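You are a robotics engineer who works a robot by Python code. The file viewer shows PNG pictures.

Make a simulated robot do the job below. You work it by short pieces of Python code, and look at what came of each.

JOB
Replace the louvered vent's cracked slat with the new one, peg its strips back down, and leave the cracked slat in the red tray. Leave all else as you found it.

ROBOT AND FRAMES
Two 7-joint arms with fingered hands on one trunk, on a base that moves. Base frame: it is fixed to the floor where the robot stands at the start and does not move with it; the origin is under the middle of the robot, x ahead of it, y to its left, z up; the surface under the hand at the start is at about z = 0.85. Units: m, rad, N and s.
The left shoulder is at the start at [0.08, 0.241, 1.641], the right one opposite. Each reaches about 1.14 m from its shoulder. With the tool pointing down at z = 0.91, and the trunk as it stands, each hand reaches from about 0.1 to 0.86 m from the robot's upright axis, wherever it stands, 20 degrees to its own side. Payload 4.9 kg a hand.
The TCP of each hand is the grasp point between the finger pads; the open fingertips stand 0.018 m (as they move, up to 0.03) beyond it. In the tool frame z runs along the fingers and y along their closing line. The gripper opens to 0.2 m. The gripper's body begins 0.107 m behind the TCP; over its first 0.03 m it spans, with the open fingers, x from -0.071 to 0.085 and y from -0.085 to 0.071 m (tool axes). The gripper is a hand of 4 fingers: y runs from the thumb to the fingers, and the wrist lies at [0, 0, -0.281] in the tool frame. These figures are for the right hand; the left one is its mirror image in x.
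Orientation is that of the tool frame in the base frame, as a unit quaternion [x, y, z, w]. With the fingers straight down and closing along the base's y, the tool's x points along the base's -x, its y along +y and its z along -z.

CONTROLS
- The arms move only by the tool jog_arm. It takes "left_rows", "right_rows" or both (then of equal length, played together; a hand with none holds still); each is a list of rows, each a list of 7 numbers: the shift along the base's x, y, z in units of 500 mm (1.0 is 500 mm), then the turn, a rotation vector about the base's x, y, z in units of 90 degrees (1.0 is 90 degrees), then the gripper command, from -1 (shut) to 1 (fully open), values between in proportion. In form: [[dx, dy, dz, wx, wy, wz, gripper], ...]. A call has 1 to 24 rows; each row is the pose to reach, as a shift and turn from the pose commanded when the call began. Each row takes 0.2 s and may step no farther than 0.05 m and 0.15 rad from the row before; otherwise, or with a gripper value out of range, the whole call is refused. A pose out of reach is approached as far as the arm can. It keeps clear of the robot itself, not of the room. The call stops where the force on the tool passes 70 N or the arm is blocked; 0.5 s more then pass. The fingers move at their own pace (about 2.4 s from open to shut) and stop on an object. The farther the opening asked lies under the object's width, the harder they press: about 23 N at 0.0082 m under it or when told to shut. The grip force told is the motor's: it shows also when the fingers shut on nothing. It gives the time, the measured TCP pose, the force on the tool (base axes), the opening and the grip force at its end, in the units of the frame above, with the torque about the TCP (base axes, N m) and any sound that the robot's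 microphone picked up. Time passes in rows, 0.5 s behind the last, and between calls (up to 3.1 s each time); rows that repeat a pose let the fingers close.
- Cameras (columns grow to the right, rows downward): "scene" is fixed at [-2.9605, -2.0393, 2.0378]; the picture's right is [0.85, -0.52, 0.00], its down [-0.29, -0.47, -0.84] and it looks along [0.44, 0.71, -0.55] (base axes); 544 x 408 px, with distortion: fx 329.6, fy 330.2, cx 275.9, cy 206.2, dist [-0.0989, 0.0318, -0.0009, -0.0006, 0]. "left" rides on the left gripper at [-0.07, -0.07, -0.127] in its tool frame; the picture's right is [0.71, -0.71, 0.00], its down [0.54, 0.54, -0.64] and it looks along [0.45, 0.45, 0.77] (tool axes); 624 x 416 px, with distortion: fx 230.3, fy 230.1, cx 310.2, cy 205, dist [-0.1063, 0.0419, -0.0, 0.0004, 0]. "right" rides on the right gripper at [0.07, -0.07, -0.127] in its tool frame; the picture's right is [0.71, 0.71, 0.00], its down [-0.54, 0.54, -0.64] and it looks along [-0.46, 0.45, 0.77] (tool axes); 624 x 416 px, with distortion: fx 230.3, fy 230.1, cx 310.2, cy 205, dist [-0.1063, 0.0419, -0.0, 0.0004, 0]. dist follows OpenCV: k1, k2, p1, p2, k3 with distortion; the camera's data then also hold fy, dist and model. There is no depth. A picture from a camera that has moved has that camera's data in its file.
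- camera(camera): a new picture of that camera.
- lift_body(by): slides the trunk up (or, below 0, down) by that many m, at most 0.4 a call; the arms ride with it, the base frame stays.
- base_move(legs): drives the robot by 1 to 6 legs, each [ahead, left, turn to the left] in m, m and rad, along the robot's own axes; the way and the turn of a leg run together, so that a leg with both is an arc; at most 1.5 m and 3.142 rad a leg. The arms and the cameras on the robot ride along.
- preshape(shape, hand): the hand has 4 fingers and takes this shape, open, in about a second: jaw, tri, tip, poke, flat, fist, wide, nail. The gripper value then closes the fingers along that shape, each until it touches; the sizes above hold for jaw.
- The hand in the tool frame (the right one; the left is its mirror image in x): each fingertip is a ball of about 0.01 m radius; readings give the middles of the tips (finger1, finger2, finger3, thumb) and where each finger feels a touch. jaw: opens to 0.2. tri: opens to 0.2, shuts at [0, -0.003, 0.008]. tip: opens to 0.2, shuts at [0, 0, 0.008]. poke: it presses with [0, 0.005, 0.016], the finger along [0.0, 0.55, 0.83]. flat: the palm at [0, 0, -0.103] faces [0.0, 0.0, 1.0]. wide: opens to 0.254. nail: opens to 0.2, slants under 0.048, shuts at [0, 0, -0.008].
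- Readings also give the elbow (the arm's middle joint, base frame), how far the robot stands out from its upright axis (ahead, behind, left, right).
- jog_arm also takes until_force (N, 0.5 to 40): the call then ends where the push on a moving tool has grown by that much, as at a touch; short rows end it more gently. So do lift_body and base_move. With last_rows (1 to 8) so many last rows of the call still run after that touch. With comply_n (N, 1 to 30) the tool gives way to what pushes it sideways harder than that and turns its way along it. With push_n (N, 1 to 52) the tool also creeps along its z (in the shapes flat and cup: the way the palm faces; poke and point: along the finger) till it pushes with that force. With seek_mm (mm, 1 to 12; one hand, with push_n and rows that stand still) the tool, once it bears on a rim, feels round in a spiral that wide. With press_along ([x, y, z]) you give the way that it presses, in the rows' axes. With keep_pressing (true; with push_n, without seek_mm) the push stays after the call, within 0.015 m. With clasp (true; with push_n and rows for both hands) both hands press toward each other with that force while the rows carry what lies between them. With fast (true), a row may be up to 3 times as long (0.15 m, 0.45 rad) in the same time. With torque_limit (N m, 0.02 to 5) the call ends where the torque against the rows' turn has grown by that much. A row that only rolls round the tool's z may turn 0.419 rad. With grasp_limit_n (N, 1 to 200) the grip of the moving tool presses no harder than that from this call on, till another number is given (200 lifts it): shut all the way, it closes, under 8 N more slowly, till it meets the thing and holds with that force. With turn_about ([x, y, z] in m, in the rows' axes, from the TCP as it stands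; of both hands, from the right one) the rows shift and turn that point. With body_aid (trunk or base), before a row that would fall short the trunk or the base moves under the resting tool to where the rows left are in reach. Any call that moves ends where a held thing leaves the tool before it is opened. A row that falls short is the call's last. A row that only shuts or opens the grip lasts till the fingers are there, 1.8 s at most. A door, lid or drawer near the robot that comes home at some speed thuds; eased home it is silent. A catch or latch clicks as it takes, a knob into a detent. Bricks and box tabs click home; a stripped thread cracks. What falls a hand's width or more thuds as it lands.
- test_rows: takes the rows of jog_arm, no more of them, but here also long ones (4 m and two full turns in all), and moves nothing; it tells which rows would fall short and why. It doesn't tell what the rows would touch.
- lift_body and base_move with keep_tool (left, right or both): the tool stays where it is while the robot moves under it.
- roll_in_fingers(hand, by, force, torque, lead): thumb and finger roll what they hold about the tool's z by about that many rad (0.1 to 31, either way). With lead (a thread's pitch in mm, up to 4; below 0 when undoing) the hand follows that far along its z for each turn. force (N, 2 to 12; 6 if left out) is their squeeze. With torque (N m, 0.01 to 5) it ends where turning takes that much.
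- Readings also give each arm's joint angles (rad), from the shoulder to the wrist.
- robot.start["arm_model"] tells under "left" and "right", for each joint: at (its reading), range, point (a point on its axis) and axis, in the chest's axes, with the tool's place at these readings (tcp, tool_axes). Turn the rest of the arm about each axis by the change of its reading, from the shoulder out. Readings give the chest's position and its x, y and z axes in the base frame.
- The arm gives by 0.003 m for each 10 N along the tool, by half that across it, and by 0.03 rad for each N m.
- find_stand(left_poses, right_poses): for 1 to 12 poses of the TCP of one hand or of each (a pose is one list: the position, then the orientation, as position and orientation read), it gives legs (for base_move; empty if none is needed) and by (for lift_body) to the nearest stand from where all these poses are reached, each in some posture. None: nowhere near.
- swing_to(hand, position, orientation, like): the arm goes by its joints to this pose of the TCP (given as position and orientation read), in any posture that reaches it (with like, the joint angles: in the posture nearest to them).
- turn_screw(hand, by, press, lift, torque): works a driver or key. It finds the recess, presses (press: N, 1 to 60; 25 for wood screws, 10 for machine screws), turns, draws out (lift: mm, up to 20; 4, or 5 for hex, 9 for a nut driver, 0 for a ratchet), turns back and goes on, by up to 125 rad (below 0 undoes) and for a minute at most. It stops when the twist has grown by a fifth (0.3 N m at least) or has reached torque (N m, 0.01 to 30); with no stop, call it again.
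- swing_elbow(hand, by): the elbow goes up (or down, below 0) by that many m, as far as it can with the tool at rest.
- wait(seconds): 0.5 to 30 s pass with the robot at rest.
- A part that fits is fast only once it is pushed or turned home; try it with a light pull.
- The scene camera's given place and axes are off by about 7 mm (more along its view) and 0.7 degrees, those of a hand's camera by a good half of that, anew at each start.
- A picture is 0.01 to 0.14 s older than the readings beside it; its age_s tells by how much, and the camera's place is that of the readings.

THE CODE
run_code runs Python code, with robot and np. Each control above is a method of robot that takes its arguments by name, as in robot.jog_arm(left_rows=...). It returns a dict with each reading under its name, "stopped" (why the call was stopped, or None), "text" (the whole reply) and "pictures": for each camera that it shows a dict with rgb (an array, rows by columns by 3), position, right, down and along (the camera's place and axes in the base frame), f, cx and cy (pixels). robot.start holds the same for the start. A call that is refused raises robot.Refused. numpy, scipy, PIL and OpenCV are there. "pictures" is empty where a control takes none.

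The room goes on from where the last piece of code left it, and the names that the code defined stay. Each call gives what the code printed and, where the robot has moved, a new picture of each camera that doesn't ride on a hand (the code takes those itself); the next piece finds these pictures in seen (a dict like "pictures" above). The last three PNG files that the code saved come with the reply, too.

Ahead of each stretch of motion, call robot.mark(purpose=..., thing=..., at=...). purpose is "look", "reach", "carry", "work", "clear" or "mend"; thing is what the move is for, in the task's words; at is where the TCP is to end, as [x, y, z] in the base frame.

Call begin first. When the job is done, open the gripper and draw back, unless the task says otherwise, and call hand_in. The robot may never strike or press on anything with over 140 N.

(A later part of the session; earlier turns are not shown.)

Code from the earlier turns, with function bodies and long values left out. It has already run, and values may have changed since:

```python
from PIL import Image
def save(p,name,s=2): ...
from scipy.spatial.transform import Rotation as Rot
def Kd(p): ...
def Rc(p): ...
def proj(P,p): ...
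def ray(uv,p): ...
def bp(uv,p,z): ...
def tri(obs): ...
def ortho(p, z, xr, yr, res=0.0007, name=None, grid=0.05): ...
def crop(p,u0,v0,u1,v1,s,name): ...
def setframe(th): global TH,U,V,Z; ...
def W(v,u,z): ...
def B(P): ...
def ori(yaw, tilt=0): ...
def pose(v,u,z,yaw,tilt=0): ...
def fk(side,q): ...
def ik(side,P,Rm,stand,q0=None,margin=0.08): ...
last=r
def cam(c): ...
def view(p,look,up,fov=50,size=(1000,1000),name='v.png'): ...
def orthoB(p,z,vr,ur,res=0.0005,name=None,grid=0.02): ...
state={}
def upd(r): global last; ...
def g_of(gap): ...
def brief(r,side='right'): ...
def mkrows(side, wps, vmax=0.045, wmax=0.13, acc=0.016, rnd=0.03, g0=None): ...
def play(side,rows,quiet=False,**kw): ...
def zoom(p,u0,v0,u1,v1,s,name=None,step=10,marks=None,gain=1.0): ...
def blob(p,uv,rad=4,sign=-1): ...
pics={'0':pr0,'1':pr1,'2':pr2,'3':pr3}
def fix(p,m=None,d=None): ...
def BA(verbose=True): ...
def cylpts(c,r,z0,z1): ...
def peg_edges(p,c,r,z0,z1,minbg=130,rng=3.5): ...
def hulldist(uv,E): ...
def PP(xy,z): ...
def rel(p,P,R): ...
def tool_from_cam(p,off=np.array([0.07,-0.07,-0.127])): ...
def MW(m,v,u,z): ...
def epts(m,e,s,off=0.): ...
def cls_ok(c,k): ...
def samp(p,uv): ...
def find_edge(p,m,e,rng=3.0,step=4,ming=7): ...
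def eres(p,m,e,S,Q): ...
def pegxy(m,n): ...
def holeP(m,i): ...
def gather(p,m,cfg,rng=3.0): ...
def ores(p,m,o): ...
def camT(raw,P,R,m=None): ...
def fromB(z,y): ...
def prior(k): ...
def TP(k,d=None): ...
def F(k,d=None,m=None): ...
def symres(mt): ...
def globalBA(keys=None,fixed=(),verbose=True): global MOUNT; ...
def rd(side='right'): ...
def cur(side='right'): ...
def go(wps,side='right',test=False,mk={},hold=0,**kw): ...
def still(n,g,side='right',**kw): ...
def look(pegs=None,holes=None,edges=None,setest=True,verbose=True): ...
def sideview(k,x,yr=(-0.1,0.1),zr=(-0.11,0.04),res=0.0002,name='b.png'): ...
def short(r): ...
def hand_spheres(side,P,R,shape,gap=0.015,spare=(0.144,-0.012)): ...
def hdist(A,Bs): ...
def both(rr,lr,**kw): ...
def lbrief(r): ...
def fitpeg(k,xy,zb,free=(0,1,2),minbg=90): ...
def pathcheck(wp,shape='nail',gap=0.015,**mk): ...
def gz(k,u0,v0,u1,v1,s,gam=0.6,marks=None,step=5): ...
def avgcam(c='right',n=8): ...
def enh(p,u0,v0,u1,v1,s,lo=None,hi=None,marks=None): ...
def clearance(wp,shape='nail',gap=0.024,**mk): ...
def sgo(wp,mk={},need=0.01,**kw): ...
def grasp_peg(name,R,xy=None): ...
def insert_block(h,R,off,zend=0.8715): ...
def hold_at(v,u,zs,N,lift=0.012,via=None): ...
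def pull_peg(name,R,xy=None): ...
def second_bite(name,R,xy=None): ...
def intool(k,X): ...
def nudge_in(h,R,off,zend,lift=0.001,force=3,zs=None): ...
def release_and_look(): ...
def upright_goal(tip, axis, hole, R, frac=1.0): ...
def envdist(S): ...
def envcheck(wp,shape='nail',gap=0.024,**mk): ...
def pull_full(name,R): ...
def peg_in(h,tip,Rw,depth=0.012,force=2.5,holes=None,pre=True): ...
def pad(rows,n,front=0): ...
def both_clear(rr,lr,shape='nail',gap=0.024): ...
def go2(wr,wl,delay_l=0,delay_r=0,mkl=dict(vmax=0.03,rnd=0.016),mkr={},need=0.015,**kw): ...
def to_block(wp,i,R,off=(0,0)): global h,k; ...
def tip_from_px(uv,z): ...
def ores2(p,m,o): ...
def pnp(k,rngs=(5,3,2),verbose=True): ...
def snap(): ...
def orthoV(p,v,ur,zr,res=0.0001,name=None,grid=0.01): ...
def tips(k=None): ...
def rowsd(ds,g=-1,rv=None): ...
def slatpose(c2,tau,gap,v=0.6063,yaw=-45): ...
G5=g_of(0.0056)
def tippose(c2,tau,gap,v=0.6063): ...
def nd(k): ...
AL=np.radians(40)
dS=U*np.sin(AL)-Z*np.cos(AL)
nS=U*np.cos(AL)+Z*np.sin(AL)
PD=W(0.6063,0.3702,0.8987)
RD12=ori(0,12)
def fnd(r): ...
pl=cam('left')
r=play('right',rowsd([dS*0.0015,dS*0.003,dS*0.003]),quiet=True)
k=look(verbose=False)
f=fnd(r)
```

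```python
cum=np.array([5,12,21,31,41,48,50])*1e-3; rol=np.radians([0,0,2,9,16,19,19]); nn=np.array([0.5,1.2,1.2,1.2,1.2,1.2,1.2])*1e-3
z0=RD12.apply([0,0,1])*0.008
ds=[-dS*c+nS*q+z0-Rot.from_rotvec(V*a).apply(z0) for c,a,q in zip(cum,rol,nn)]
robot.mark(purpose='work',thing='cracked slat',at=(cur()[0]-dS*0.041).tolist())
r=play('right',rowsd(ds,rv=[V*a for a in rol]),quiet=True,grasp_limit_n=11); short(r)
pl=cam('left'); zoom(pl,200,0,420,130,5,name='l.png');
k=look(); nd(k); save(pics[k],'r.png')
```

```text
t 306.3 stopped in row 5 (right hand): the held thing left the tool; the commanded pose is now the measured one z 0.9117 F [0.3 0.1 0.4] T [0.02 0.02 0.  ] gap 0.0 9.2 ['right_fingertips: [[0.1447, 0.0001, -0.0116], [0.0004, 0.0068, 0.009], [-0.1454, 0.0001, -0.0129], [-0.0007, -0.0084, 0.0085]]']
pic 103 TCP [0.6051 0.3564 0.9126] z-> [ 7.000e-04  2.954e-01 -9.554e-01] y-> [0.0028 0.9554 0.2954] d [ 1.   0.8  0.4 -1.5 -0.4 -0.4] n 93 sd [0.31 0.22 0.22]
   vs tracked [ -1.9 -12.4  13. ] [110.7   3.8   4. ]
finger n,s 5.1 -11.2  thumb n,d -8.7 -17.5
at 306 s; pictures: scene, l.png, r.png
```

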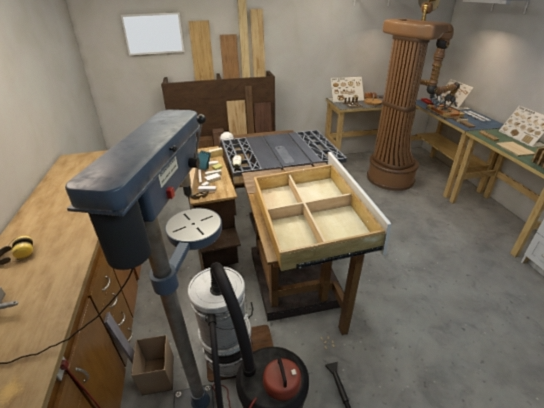

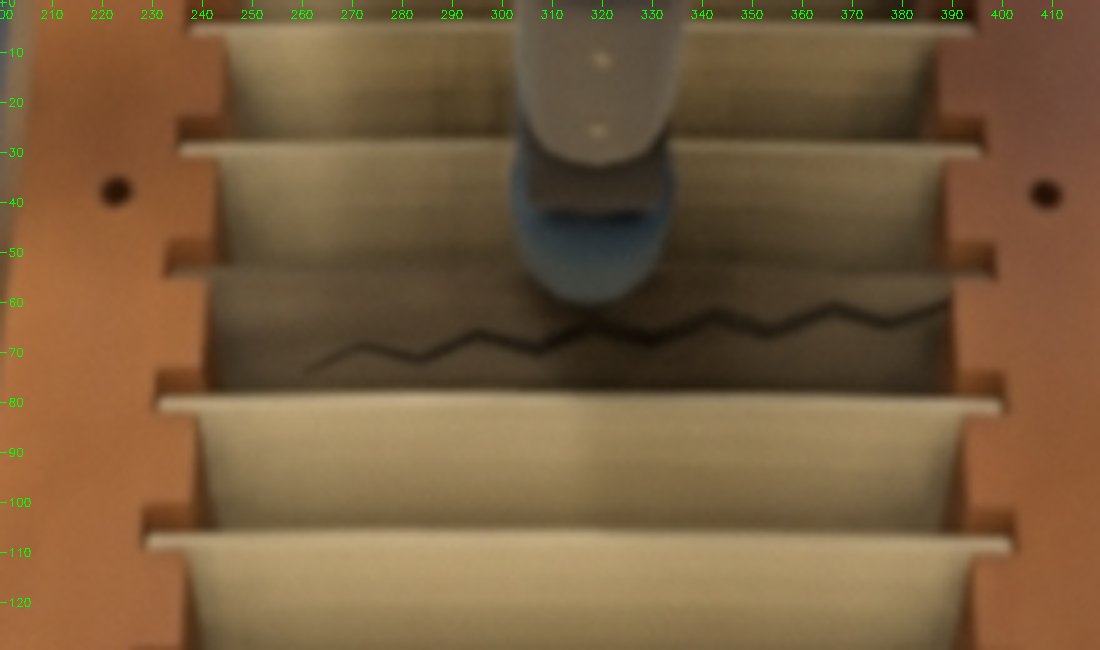

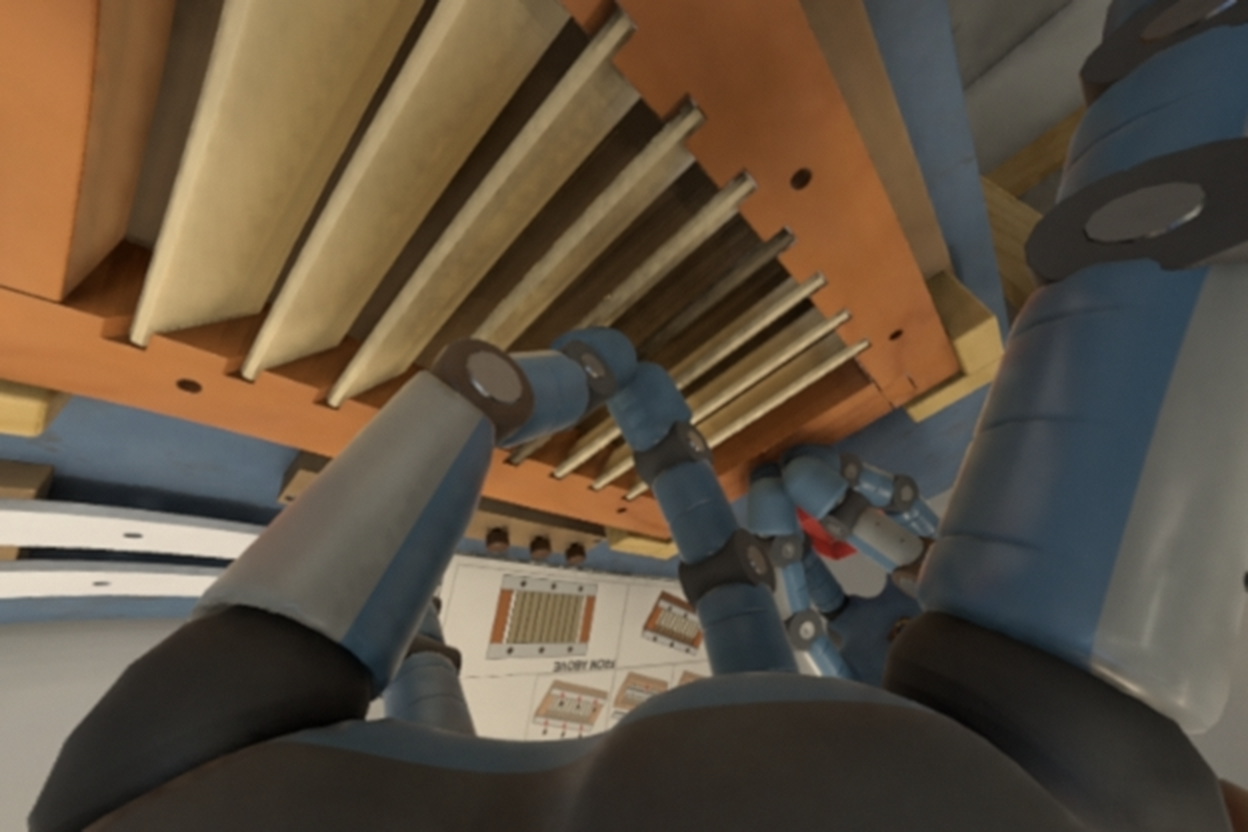

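```python
def slat_ends(p=None):
    p=cam('left') if p is None else p
    g=p['rgb'].astype(float); out=[]
    for c0,c1 in ((250,275),(355,380)):
        prof=g[25:85,c0:c1,1].mean(1); dp=np.diff(prof)
        i=np.argmin(dp[8:35])+8; j=np.argmax(dp[45:58])+45
        def sub(d,i): 
            a,b,c=d[i-1:i+2]; return i+0.5*(a-c)/(a-2*b+c)
        out.append(round(float(sub(dp,j)-sub(dp,i)),2))
    return out
S0=slat_ends(); print(S0, slat_ends())
RD7=ori(0,7); PD=W(0.6063,0.3692,0.8998)
robot.mark(purpose='mend',thing='cracked slat',at=PD.tolist())
state['rightg']=G5
r=go([(PD-dS*0.014+nS*0.001,ori(0,10),G5),(PD+dS*0.001,RD7,G5,0.004)],quiet=True,mk=dict(rnd=0.004,wmax=0.08),grasp_limit_n=200); short(r)
k=look(verbose=False); nd(k); f=fnd(r)
robot.mark(purpose='work',thing='cracked slat',at=PD.tolist())
r=still(2,-1,quiet=True,grasp_limit_n=6); short(r); k=look(verbose=False); nd(k); f=fnd(r); print(slat_ends())
```

```text
[29.07, 36.35] [29.1, 36.31]
t 309.4 None z 0.9013 F [ 0.9 -3.3  6.5] T [-0.03 -0.01  0.  ] gap 0.005 0.0 ['right_fingertips: [[0.1468, -0.0003, -0.0133], [0.0004, 0.012, 0.0085], [-0.1434, -0.0002, -0.0107], [0.0007, -0.0125, 0.0075]]', 'right_touch: [-, [-0.0005, 0.0176, 0.0111], -, [0.0, -0.0116, 0.0098]]']
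finger n,s 9.6 8.7  thumb n,d -10.4 -5.5
   Fn,Fd 1.7 -7.1
t 310.3 None z 0.9003 F [ 0.6 -3.2  5.2] T [-0.03 -0.03  0.  ] gap 0.0052 5.8 ['right_fingertips: [[0.1314, -0.0003, -0.0029], [-0.0001, 0.0098, 0.0071], [-0.1288, 0.0, -0.0012], [-0.0002, -0.0106, 0.0078]]', 'right_touch: [-, [-0.0006, 0.0031, 0.011], -, [0.0006, -0.0048, 0.009]]']
finger n,s 8.0 6.8  thumb n,d -9.5 -3.7
   Fn,Fd 0.9 -6.0
[37.09, 36.82]
at 310 s; pictures: scene
```

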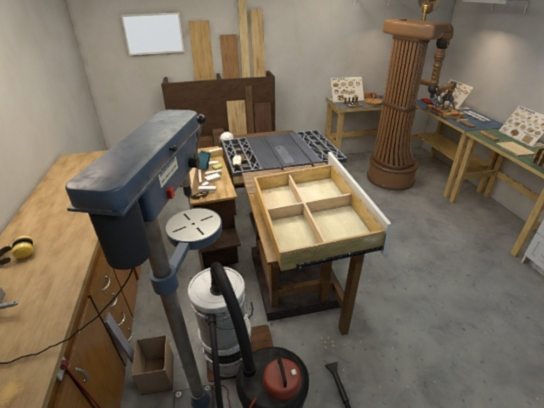

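```python
def slat_ends(p=None):
    p=cam('left') if p is None else p
    g=p['rgb'].astype(float); out=[]
    for c0,c1 in ((247,264),(368,384)):
        prof=np.log(g[:,c0:c1,1].mean(1)); dp=np.diff(prof)
        i=np.argmin(dp[34:58])+34; j=np.argmax(dp[74:84])+74
        def sub(d,i): 
            a,b,c=d[i-1:i+2]; return i+0.5*(a-c)/(a-2*b+c)
        out.append(round(float(sub(dp,j)-sub(dp,i)),2))
    return np.array(out)
S0=slat_ends(); print(S0, slat_ends())
strips_=[]
for i in range(5):
    r=play('right',rowsd([-dS*0.0015,-dS*0.0015]),quiet=True)
    k=look(verbose=False); pl=cam('left'); strips_.append(zoom(pl,220,20,410,90,5))
    print(i,r['stopped'],'gap',r['right_finger_gap'],r['right_finger_force'],'ends',(slat_ends(pl)-S0).round(1),r.get('right_touch')); nd(k); fnd(r)
    if r['stopped']: break
Image.fromarray(np.vstack(strips_)).save('l.png')
```

```text
[25.1  28.79] [25.02 28.77]
0 None gap 0.0046 6.1 ends [-0.   7.2] [None, [0.0003, 0.0041, 0.0108], None, [-0.0004, -0.0037, 0.0086]]
finger n,s 8.0 6.3  thumb n,d -9.4 -4.2
   Fn,Fd -0.2 -2.9
1 None gap 0.0046 6.7 ends [0.1 7.2] [None, [0.0005, 0.0038, 0.0116], None, [0.0003, -0.0045, 0.0091]]
finger n,s 8.1 5.4  thumb n,d -9.4 -5.1
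   Fn,Fd 0.5 -0.1
2 None gap 0.0048 5.2 ends [0.4 7.2] [None, [0.0001, 0.0021, 0.011], None, [0.0, -0.0024, 0.0108]]
finger n,s 9.1 2.9  thumb n,d -7.5 -6.5
   Fn,Fd 0.2 -0.7
3 None gap 0.0046 5.0 ends [0.4 7.2] [None, [0.0004, 0.0028, 0.0119], None, [0.0002, -0.0004, 0.0112]]
finger n,s 8.8 0.2  thumb n,d -5.9 -8.3
   Fn,Fd 2.0 -0.4
4 None gap 0.0043 5.0 ends [0.3 7. ] [None, [0.0006, 0.0029, 0.0118], None, [0.0004, 0.0003, 0.0101]]
finger n,s 7.1 0.1  thumb n,d -5.7 -9.4
   Fn,Fd 2.3 -0.1
at 314 s; pictures: scene, l.png
```

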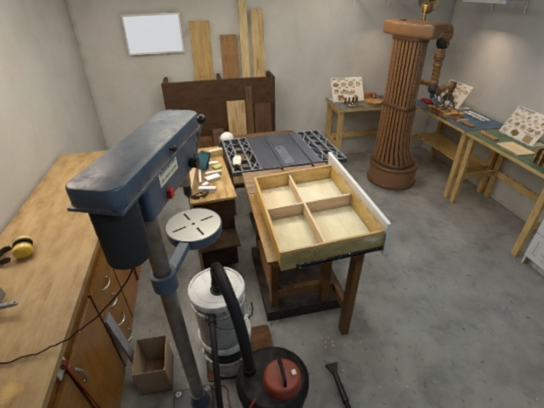

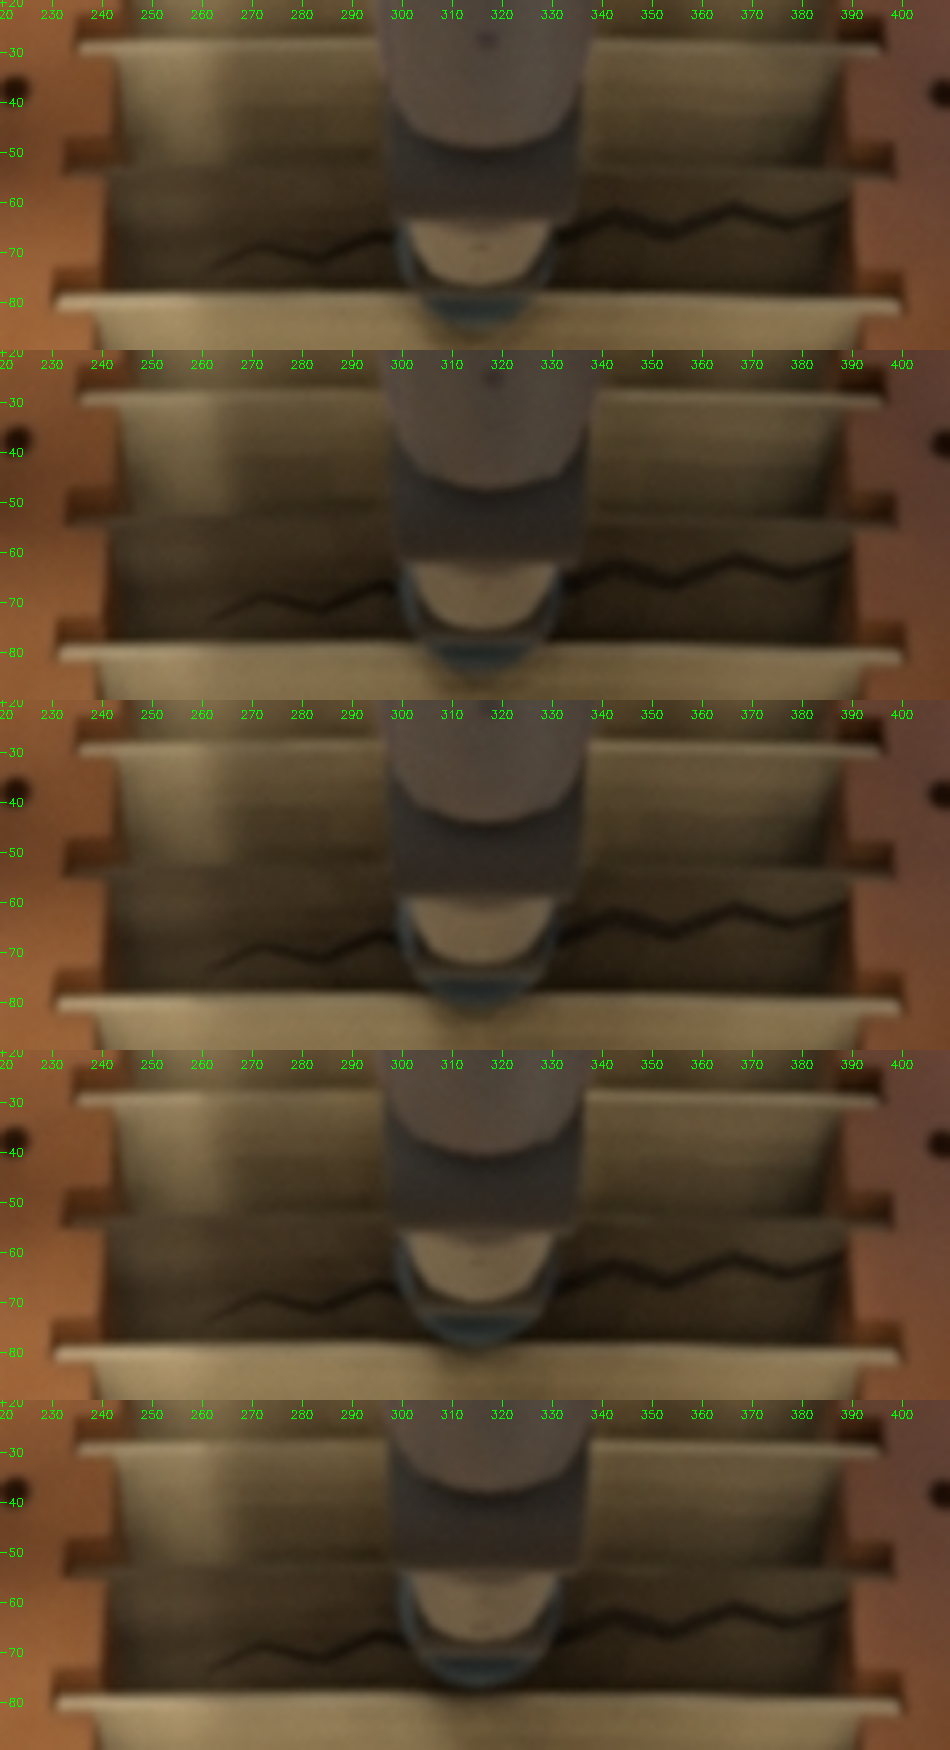

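```python
robot.mark(purpose='mend',thing='cracked slat',at=W(0.6063,0.3688,0.891).tolist())
Pp=W(0.6063,0.336,0.94); R0n=ori(0,0)
state['rightg']=g_of(0.012)
r=go([(cur()[0]+Z*0.008-U*0.004,RD7,g_of(0.012)),(Pp,R0n,g_of(0.05))],quiet=True,grasp_limit_n=200,mk=dict(rnd=0.012)); short(r)
r=upd(robot.preshape(shape='nail',hand='right')); short(r)
G10=g_of(0.011); state['rightg']=G10
r=still(2,G10,quiet=True); short(r)
if last['right_finger_gap']<0.05:
    r=go([(W(0.6063,0.3675,0.925),R0n,G10),(W(0.6063,0.3675,0.903),R0n,G10,0.006)],quiet=True,mk=dict(rnd=0.02)); short(r)
    k=look(); save(pics[k],'r.png'); nd(k); pl=cam('left'); zoom(pl,200,0,420,130,5,name='l.png');
```

```text
t 315.4 None z 0.941 F [-0.5  0.7 -0.4] T [ 0.02  0.02 -0.03] gap 0.0478 0.0 ['right_fingertips: [[0.1444, -0.0009, -0.0108], [-0.0004, 0.0338, 0.0082], [-0.1442, 0.0, -0.0108], [0.0004, -0.0337, 0.0075]]']
t 316.3 None z 0.9409 F [0.  0.  1.3] T [-0.01  0.02 -0.03] gap 0.188 0.0 ['right_fingertips: [[0.1457, -0.0003, -0.0125], [0.0, 0.1079, 0.009], [-0.1426, 0.0, -0.0108], [0.0009, -0.1078, 0.0086]]']
t 320.6 None z 0.9409 F [-0.1 -0.   0. ] T [ 0.02 -0.    0.01] gap 0.0111 0.1 ['right_fingertips: [[0.1426, -0.0002, -0.011], [0.0005, 0.0146, -0.0081], [-0.1438, -0.0003, -0.0109], [-0.0004, -0.0151, -0.0083]]']
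t 322.4 None z 0.9021 F [-1.   0.1  0. ] T [-0.04  0.01 -0.01] gap 0.0112 0.0 ['right_fingertips: [[0.1438, -0.0002, -0.0111], [0.0005, 0.0146, -0.0081], [-0.1438, -0.0003, -0.0109], [-0.0004, -0.0151, -0.0083]]']
pic 111 TCP [0.6056 0.3655 0.9021] z-> [-5.0e-04 -4.8e-03 -1.0e+00] y-> [-0.0038  1.     -0.0048] d [ 0.1  0.1  0.1 -0.9  0.1 -1.4] n 102 sd [0.32 0.26 0.12]
   vs tracked [-0.7 -2.  -0.9] [-4.8  0.5  3.8]
finger n,s 19.0 -4.9  thumb n,d -3.5 -24.3
at 322 s; pictures: scene, r.png, l.png
```

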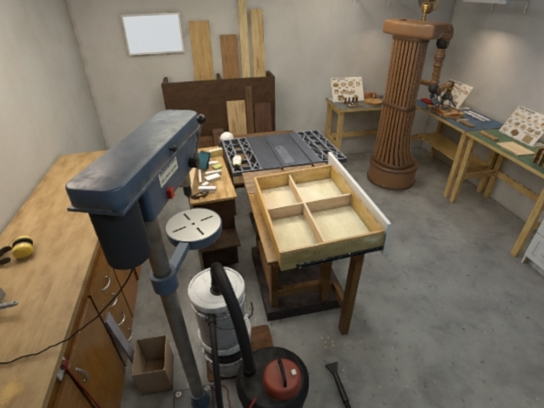

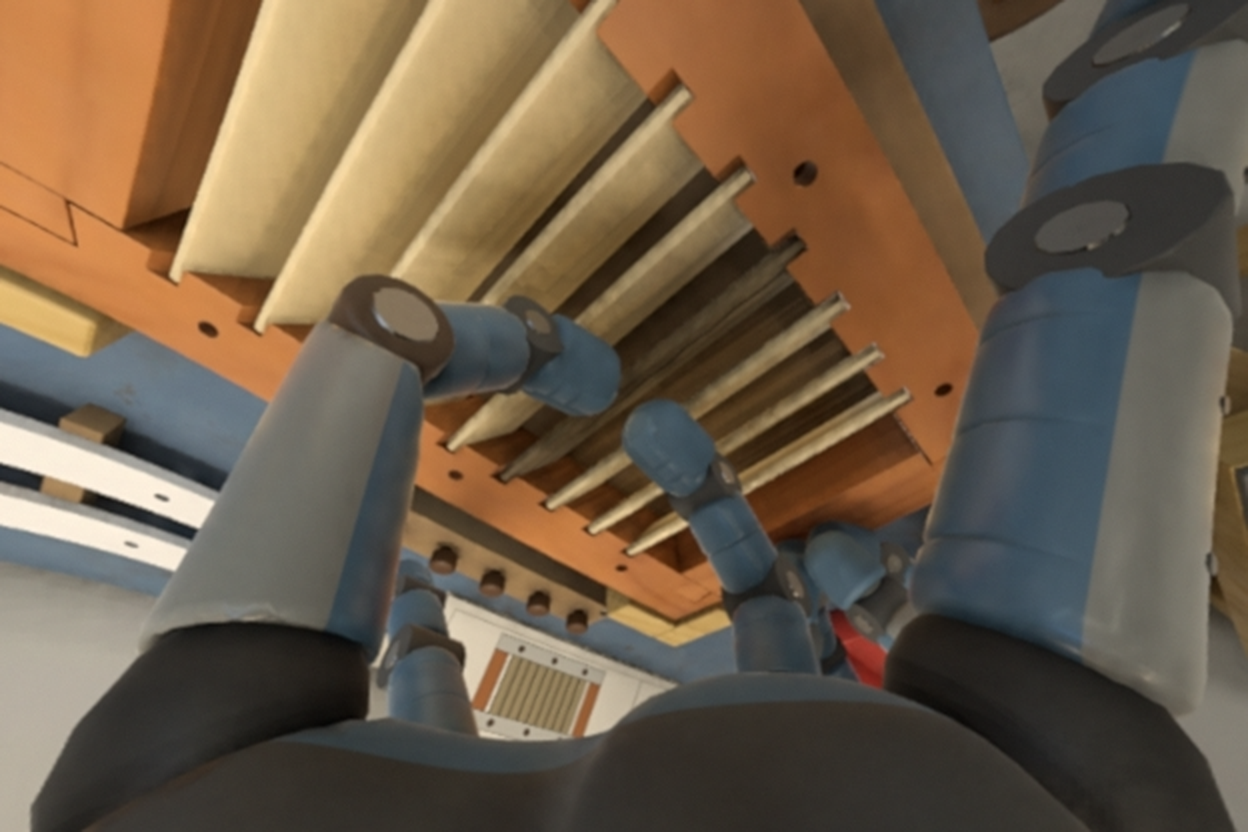

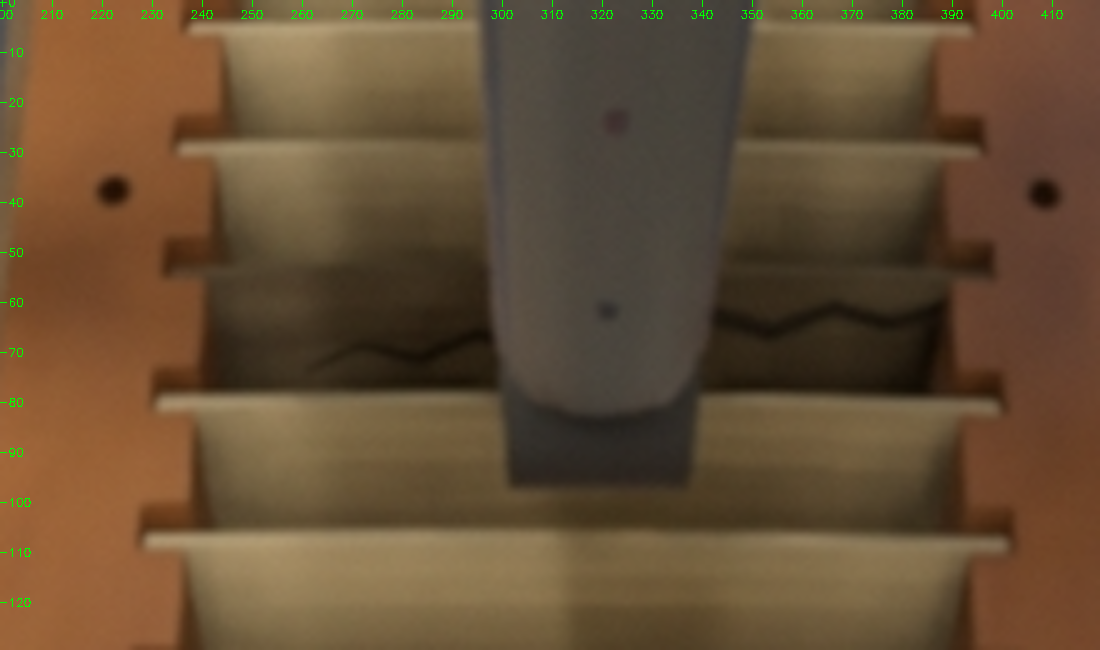

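```python
G65=g_of(0.0068); state['rightg']=G65
r=go([(W(0.6063,0.3686,0.8975),R0n,G65,0.003)],quiet=True); short(r); k=look(); nd(k)
r=go([(W(0.6063,0.3686,0.884),R0n,G65,0.003)],quiet=True,until_force=8); short(r)
k=look(); save(pics[k],'r.png'); nd(k); tips(k)
def touchB(k):
    P,R=TP(k); print('touch B',[None if t is None else B(P+R.apply(t)).round(4).tolist() for t in last.get('right_touch',[])])
touchB(k)
```

```text
t 323.4 None z 0.8986 F [ 0.1 -0.7  0.5] T [0.   0.02 0.01] gap 0.006 0.1 ['right_fingertips: [[0.1458, -0.0005, -0.0125], [0.0005, 0.0121, -0.0081], [-0.1457, 0.0003, -0.0126], [0.0001, -0.0135, -0.008]]']
pic 112 TCP [0.6064 0.3677 0.8983] z-> [ 0.0019  0.0028 -1.    ] y-> [-0.0022  1.      0.0028] d [-0.1  1.4 -0.  -2.3  0.6 -1.3] n 98 sd [0.31 0.26 0.11]
   vs tracked [ 0.1 -0.9  0.8] [ 2.8 -1.9  2.2]
finger n,s 16.3 -2.3  thumb n,d -3.4 -18.7
t 325.1 stopped in row 5 (right hand): the force on the tool changed by as much as was asked; the commanded pose now lies on the row's line, as far along as the tool got z 0.8911 F [ 0.7 -0.3  4.2] T [0.07 0.   0.  ] gap 0.0064 0.0 ['right_fingertips: [[0.1465, -0.0002, -0.014], [0.0, 0.013, -0.0078], [-0.1457, 0.0003, -0.0126], [0.0001, -0.0135, -0.008]]', 'right_touch: [-, [0.0001, 0.0241, -0.0021], -, [-0.0001, -0.0279, -0.0017]]']
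pic 113 TCP [0.6074 0.3703 0.8915] z-> [ 0.0024  0.0037 -1.    ] y-> [-0.0029  1.      0.0037] d [ 0.2  0.7 -0.3 -1.   1.7 -0.4] n 86 sd [0.4  0.27 0.14]
   vs tracked [1.1 0.7 0.4] [-1.2  2.8 -0.6]
finger n,s 14.4 5.3  thumb n,d -5.8 -11.8
tips B [[0.4609, 0.3696, 0.9052], [0.6074, 0.3833, 0.8994], [0.7531, 0.371, 0.9045], [0.6073, 0.3568, 0.8995]]
touch B [None, [0.6072, 0.3944, 0.8937], None, [0.6076, 0.3424, 0.8931]]
at 325 s; pictures: scene, r.png
```

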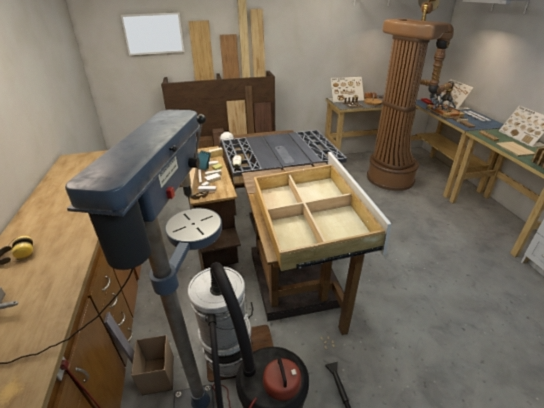

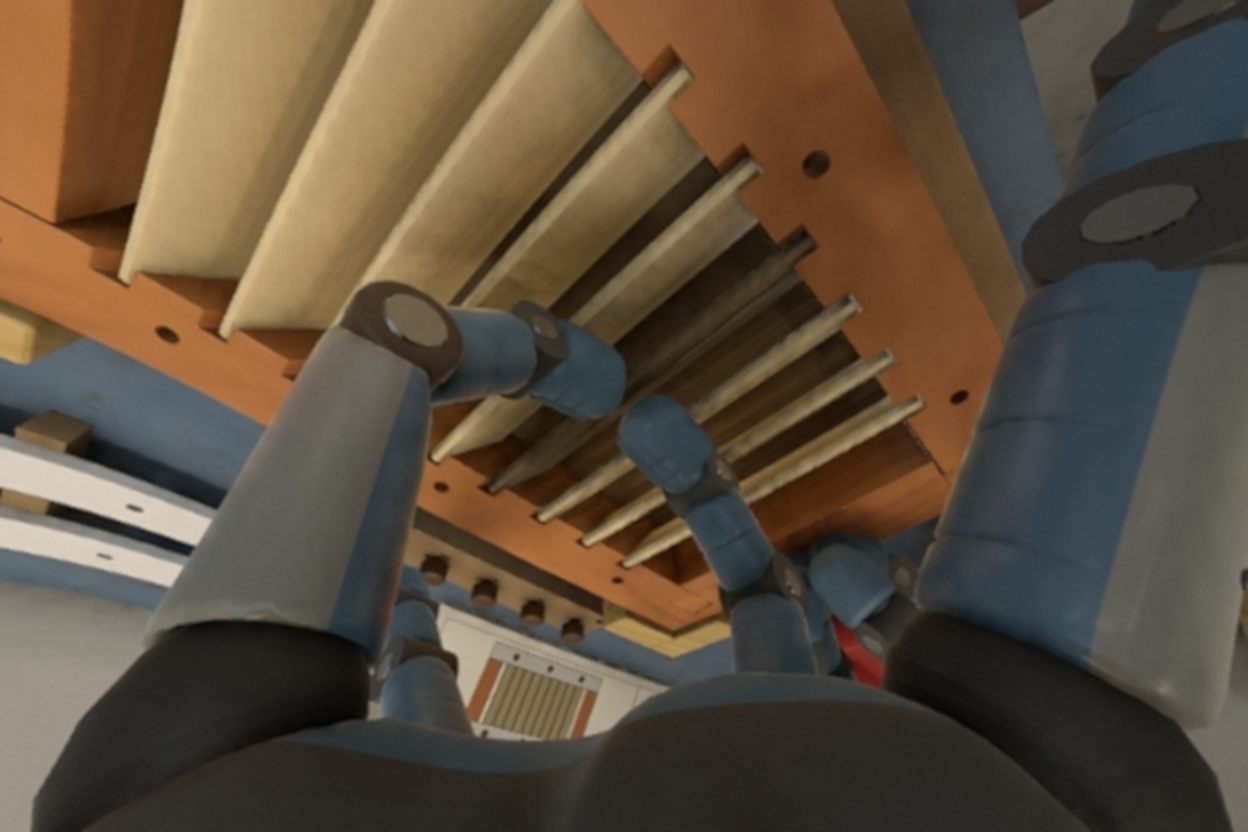

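```python
robot.mark(purpose='work',thing='cracked slat',at=W(0.6063,0.3695,0.889).tolist())
r=play('right',rowsd([-Z*0.002-U*0.0006,-Z*0.004-U*0.0012,-Z*0.004-U*0.0012],g=G65),quiet=True); short(r)
k=look(); tips(k); touchB(k)
r=still(3,-1,quiet=True,grasp_limit_n=6); short(r)
k=look(); save(pics[k],'r.png'); tips(k); touchB(k); pl=cam('left'); zoom(pl,200,0,420,130,5,name='l.png');
```

```text
t 326.1 None z 0.8897 F [-0.9  0.3 10.8] T [ 0.07 -0.01 -0.02] gap 0.008 0.0 ['right_fingertips: [[0.1465, -0.0002, -0.014], [0.0, 0.0121, -0.0096], [-0.1457, 0.0003, -0.0126], [0.0004, -0.0117, -0.0092]]', 'right_touch: [-, [0.0003, 0.0247, -0.0025], -, [0.0, -0.0269, -0.003]]']
pic 114 TCP [0.6075 0.3691 0.8902] z-> [ 0.003   0.0052 -1.    ] y-> [-0.0027  1.      0.0052] d [ 0.4  0.5  0.2 -1.3  0.8 -0.5] n 86 sd [0.4  0.27 0.14]
   vs tracked [ 0.1 -1.2 -1.3] [ 1.5 -0.5 -0.2]
tips B [[0.4609, 0.3685, 0.9038], [0.6074, 0.3812, 0.8999], [0.7531, 0.3698, 0.9032], [0.6071, 0.3574, 0.8993]]
touch B [None, [0.6071, 0.3938, 0.8928], None, [0.6075, 0.3422, 0.8931]]
t 327.6 None z 0.8893 F [-0.5  0.3 10.2] T [-0.12  0.01 -0.01] gap 0.0035 5.2 ['right_fingertips: [[0.1264, -0.0003, 0.0011], [-0.0001, 0.0096, -0.0101], [-0.127, 0.0006, 0.0012], [0.0002, -0.0096, -0.0086]]', 'right_touch: [-, [0.0004, 0.0053, -0.0001], -, [0.0003, -0.0143, -0.0026]]']
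pic 115 TCP [0.6077 0.3691 0.8895] z-> [ 0.0033 -0.0024 -1.    ] y-> [-6.0e-04  1.0e+00 -2.4e-03] d [ 0.6  1.1 -0.1 -0.6  1.4 -0.9] n 77 sd [0.42 0.27 0.15]
   vs tracked [ 0.2  0.  -0.7] [-7.6 -0.4 -2.1]
tips B [[0.4813, 0.3688, 0.888], [0.6077, 0.3788, 0.8996], [0.7347, 0.3698, 0.8888], [0.6075, 0.3596, 0.8982]]
touch B [None, [0.6073, 0.3744, 0.8896], None, [0.6074, 0.3548, 0.8922]]
at 328 s; pictures: scene, r.png, l.png
```

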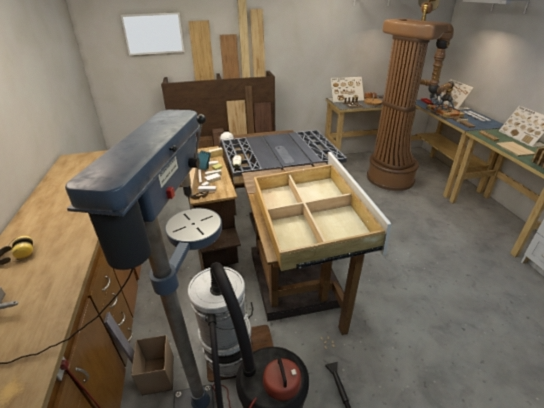

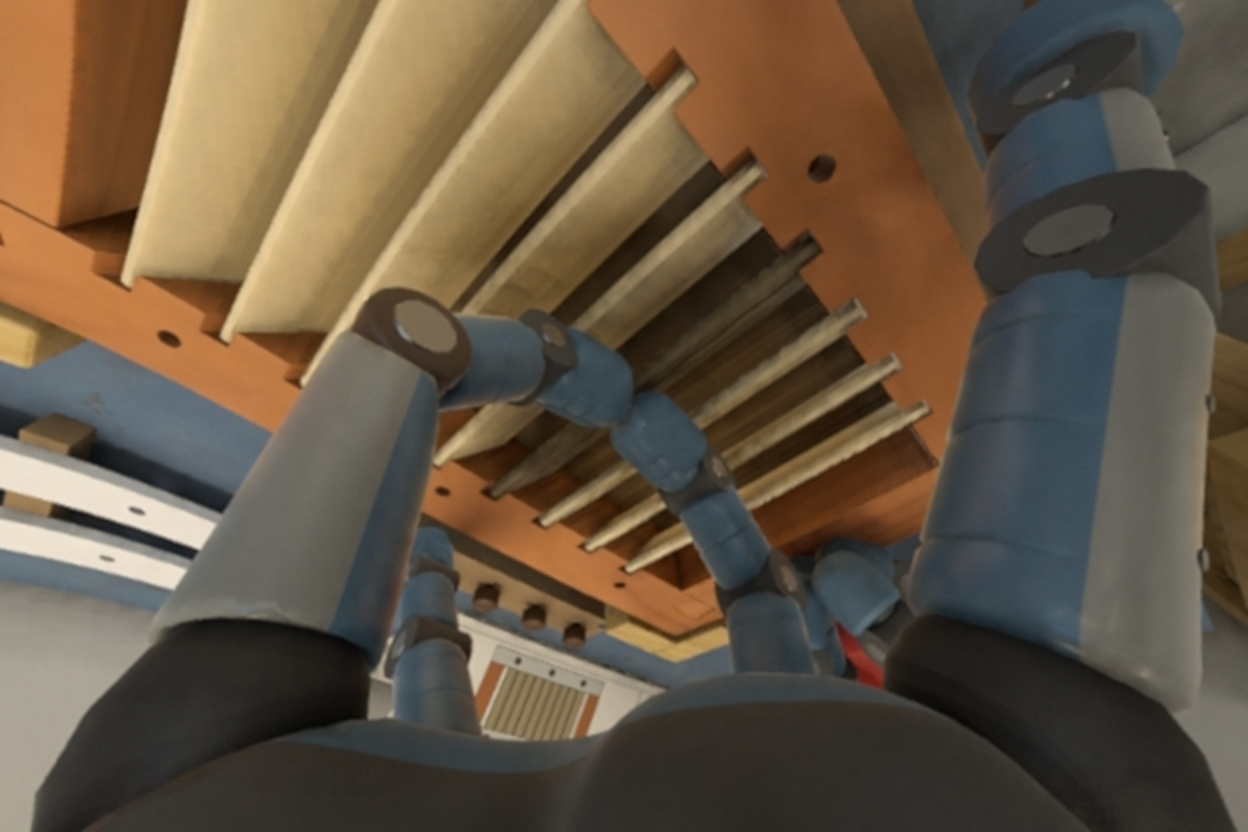

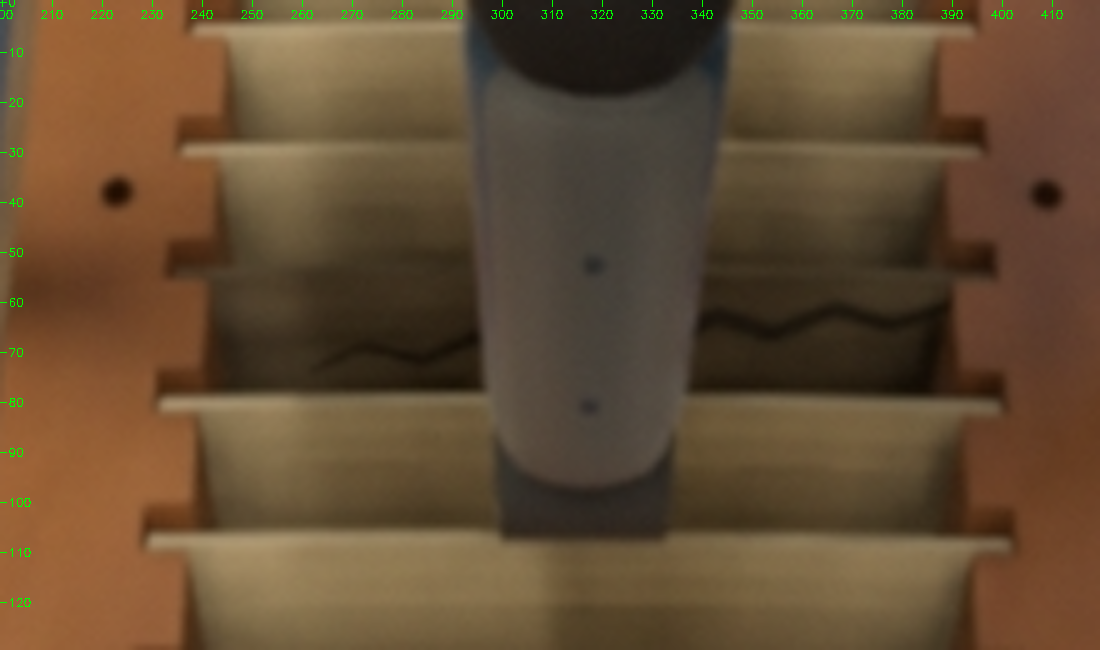

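```python
r=still(3,-1,quiet=True,grasp_limit_n=14); short(r)
k=look(verbose=False); tips(k); touchB(k)
strips_=[]
for i,dd in enumerate([Z*0.003,Z*0.001-dS*0.0015,-dS*0.002,-dS*0.002]):
    r=play('right',rowsd([dd,dd]),quiet=True)
    k=look(verbose=False); pl=cam('left'); strips_.append(zoom(pl,220,20,410,90,5))
    print(i,r['stopped'],'gap',r['right_finger_gap'],r['right_finger_force'],'ends',(slat_ends(pl)-S0).round(1)); tips(k); touchB(k); fnd(r)
    if r['stopped']: break
Image.fromarray(np.vstack(strips_)).save('l.png'); save(pics[k],'r.png')
```

```text
t 328.5 None z 0.8893 F [-0.5  0.4  8.3] T [-0.09  0.02 -0.01] gap 0.0035 5.3 ['right_fingertips: [[0.1327, 0.0007, -0.0033], [-0.0001, 0.0096, -0.0101], [-0.1326, 0.0001, -0.003], [0.0002, -0.0096, -0.0086]]', 'right_touch: [-, [0.001, 0.0051, -0.0019], -, [0.001, -0.0139, -0.0021]]']
tips B [[0.475, 0.3697, 0.8924], [0.6077, 0.3788, 0.8997], [0.7403, 0.3694, 0.8931], [0.6075, 0.3596, 0.8982]]
touch B [None, [0.6067, 0.3743, 0.8915], None, [0.6067, 0.3553, 0.8917]]
0 None gap 0.0021 9.2 ends [0.1 8. ]
tips B [[0.4749, 0.3701, 0.8932], [0.6074, 0.379, 0.8996], [0.7382, 0.3699, 0.8924], [0.6071, 0.359, 0.8981]]
touch B [None, [0.6071, 0.3708, 0.8906], None, [0.6085, 0.3628, 0.8902]]
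   Fn,Fd 1.2 -3.0
1 None gap 0.0009 14.1 ends [0.4 7.5]
tips B [[0.4881, 0.3687, 0.8856], [0.6072, 0.3785, 0.9003], [0.7264, 0.3694, 0.8856], [0.6069, 0.3585, 0.8988]]
touch B [None, [0.6061, 0.3716, 0.892], None, [0.6078, 0.3655, 0.8905]]
   Fn,Fd 0.6 0.3
2 None gap 0.0008 13.6 ends [ 3.2 23.1]
tips B [[0.4913, 0.3675, 0.8863], [0.6072, 0.377, 0.9021], [0.7234, 0.3674, 0.8875], [0.6077, 0.3586, 0.9004]]
touch B [None, [0.6073, 0.3698, 0.8947], None, [0.6084, 0.364, 0.8913]]
   Fn,Fd 0.7 0.7
3 None gap 0.0008 14.5 ends [ 4.1 -7.7]
tips B [[0.4918, 0.366, 0.8879], [0.6077, 0.3755, 0.9042], [0.7239, 0.3664, 0.8889], [0.6083, 0.3574, 0.9019]]
touch B [None, [0.6079, 0.3681, 0.8955], None, [0.6093, 0.3636, 0.8928]]
   Fn,Fd 0.1 0.4
at 332 s; pictures: scene, l.png, r.png
```

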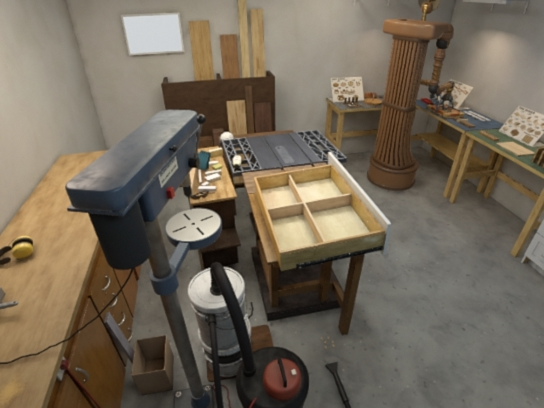

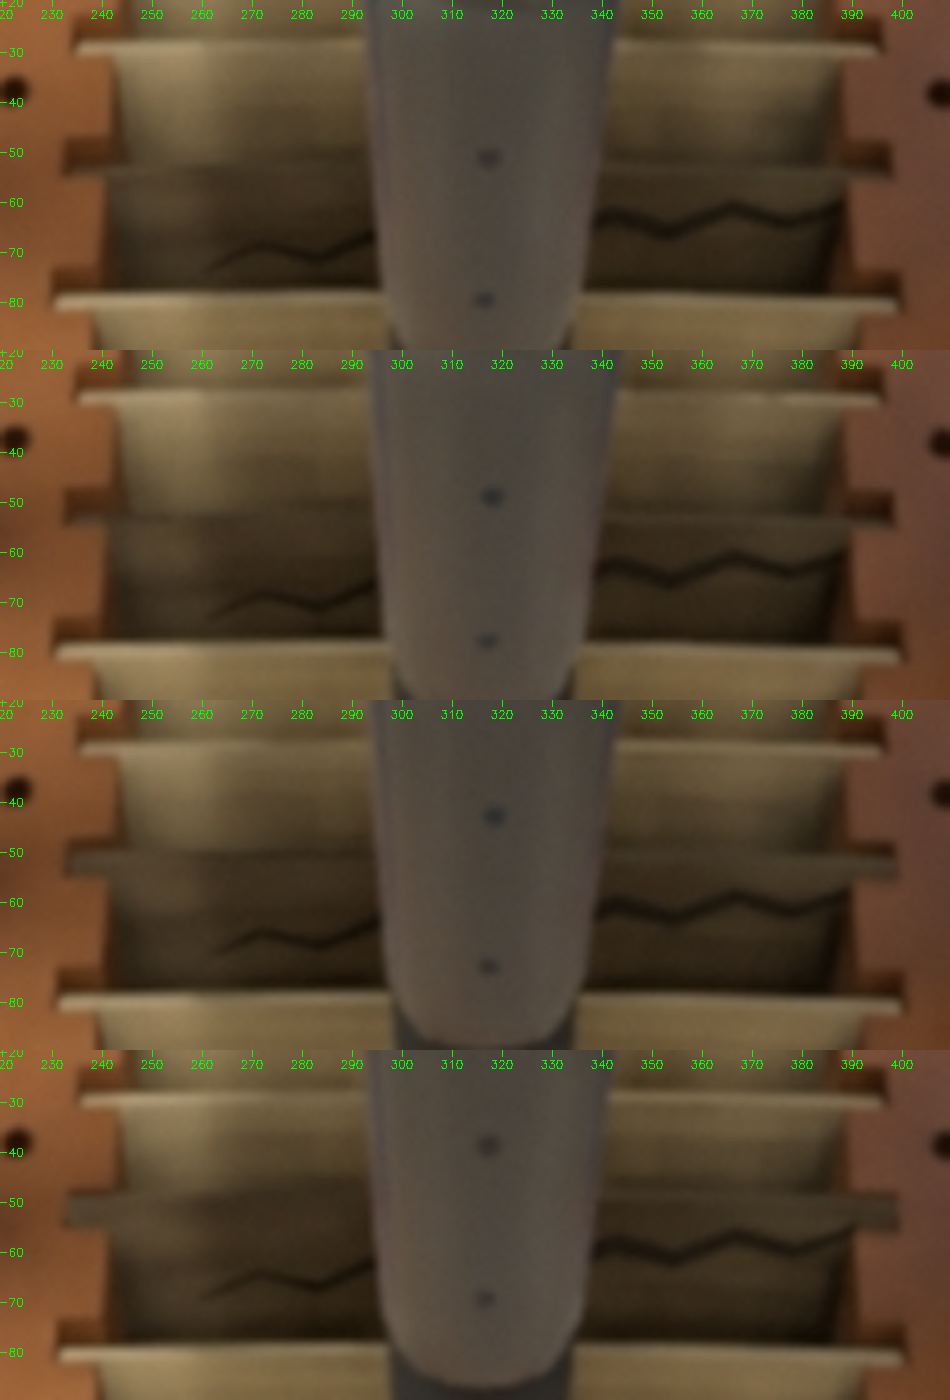

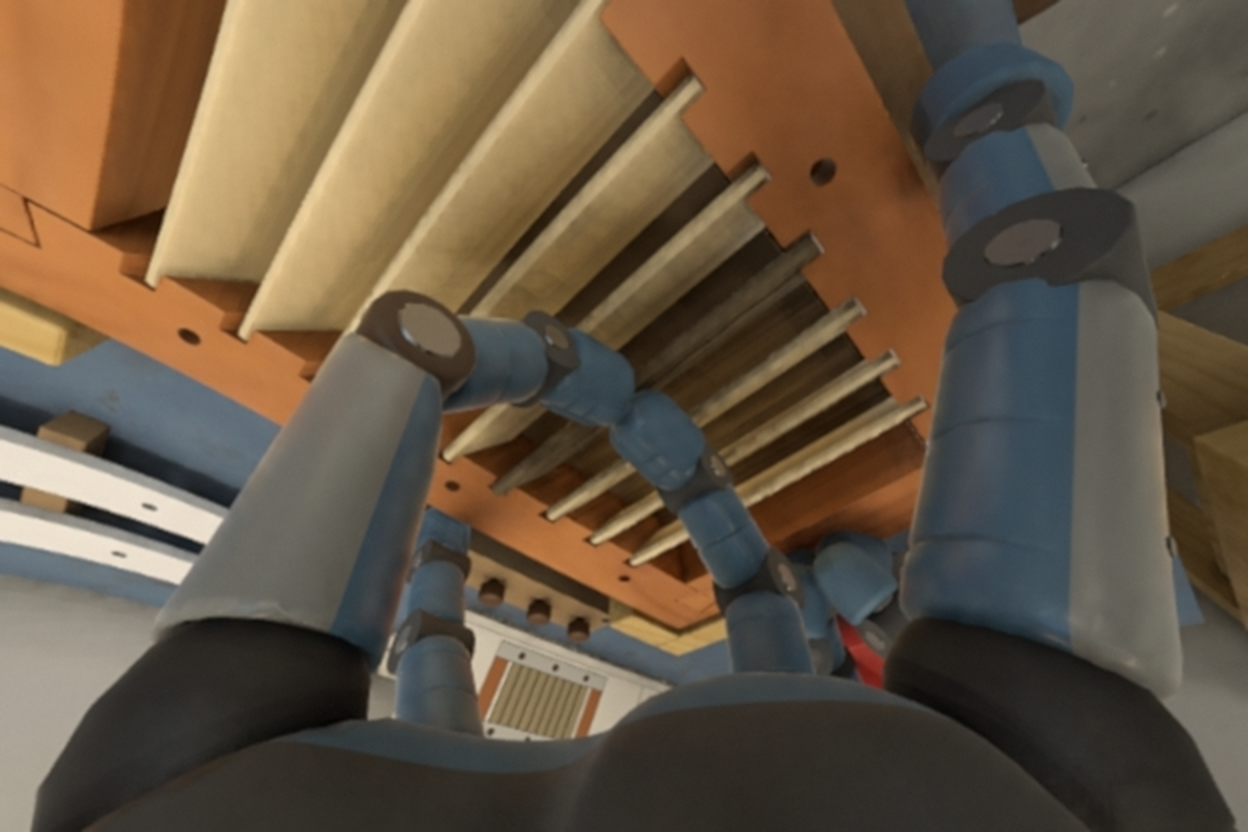

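```python
robot.mark(purpose='work',thing='cracked slat',at=(cur()[0]-dS*0.036).tolist())
xs=np.array([2.5,6.5,11,15.5,19,20.5])*1e-3; ta=np.radians([1,6,12,18,22,24])
r=play('right',rowsd([-dS*x for x in xs],rv=[V*a for a in ta]),quiet=True); short(r)
k=look(); tips(k); touchB(k); fnd(r); save(pics[k],'r.png'); pl=cam('left'); zoom(pl,200,0,420,130,5,name='l.png');
```

```text
t 333.3 stopped in row 6 (right hand): the held thing left the tool; the commanded pose is now the measured one z 0.9058 F [ 0.6 -0.2  0.4] T [ 0.01 -0.01 -0.03] gap 0.0 14.3 ['right_fingertips: [[0.1165, 0.0001, 0.0069], [-0.0001, 0.0069, -0.0085], [-0.1164, 0.0001, 0.0071], [0.0002, -0.0079, -0.0096]]']
pic 121 TCP [0.607  0.3553 0.9062] z-> [-1.000e-04  3.387e-01 -9.409e-01] y-> [0.002  0.9409 0.3387] d [ 0.2  0.8  0.1 -1.2  2.4  0.8] n 81 sd [0.47 0.24 0.27]
   vs tracked [ -1.1 -11.1  12. ] [345.2   2.4  -2.9]
tips B [[0.4905, 0.3579, 0.8998], [0.6071, 0.3589, 0.9166], [0.7234, 0.3576, 0.8995], [0.6067, 0.3446, 0.9126]]
touch B []
   Fn,Fd 0.1 -0.4
at 333 s; pictures: scene, r.png, l.png
```

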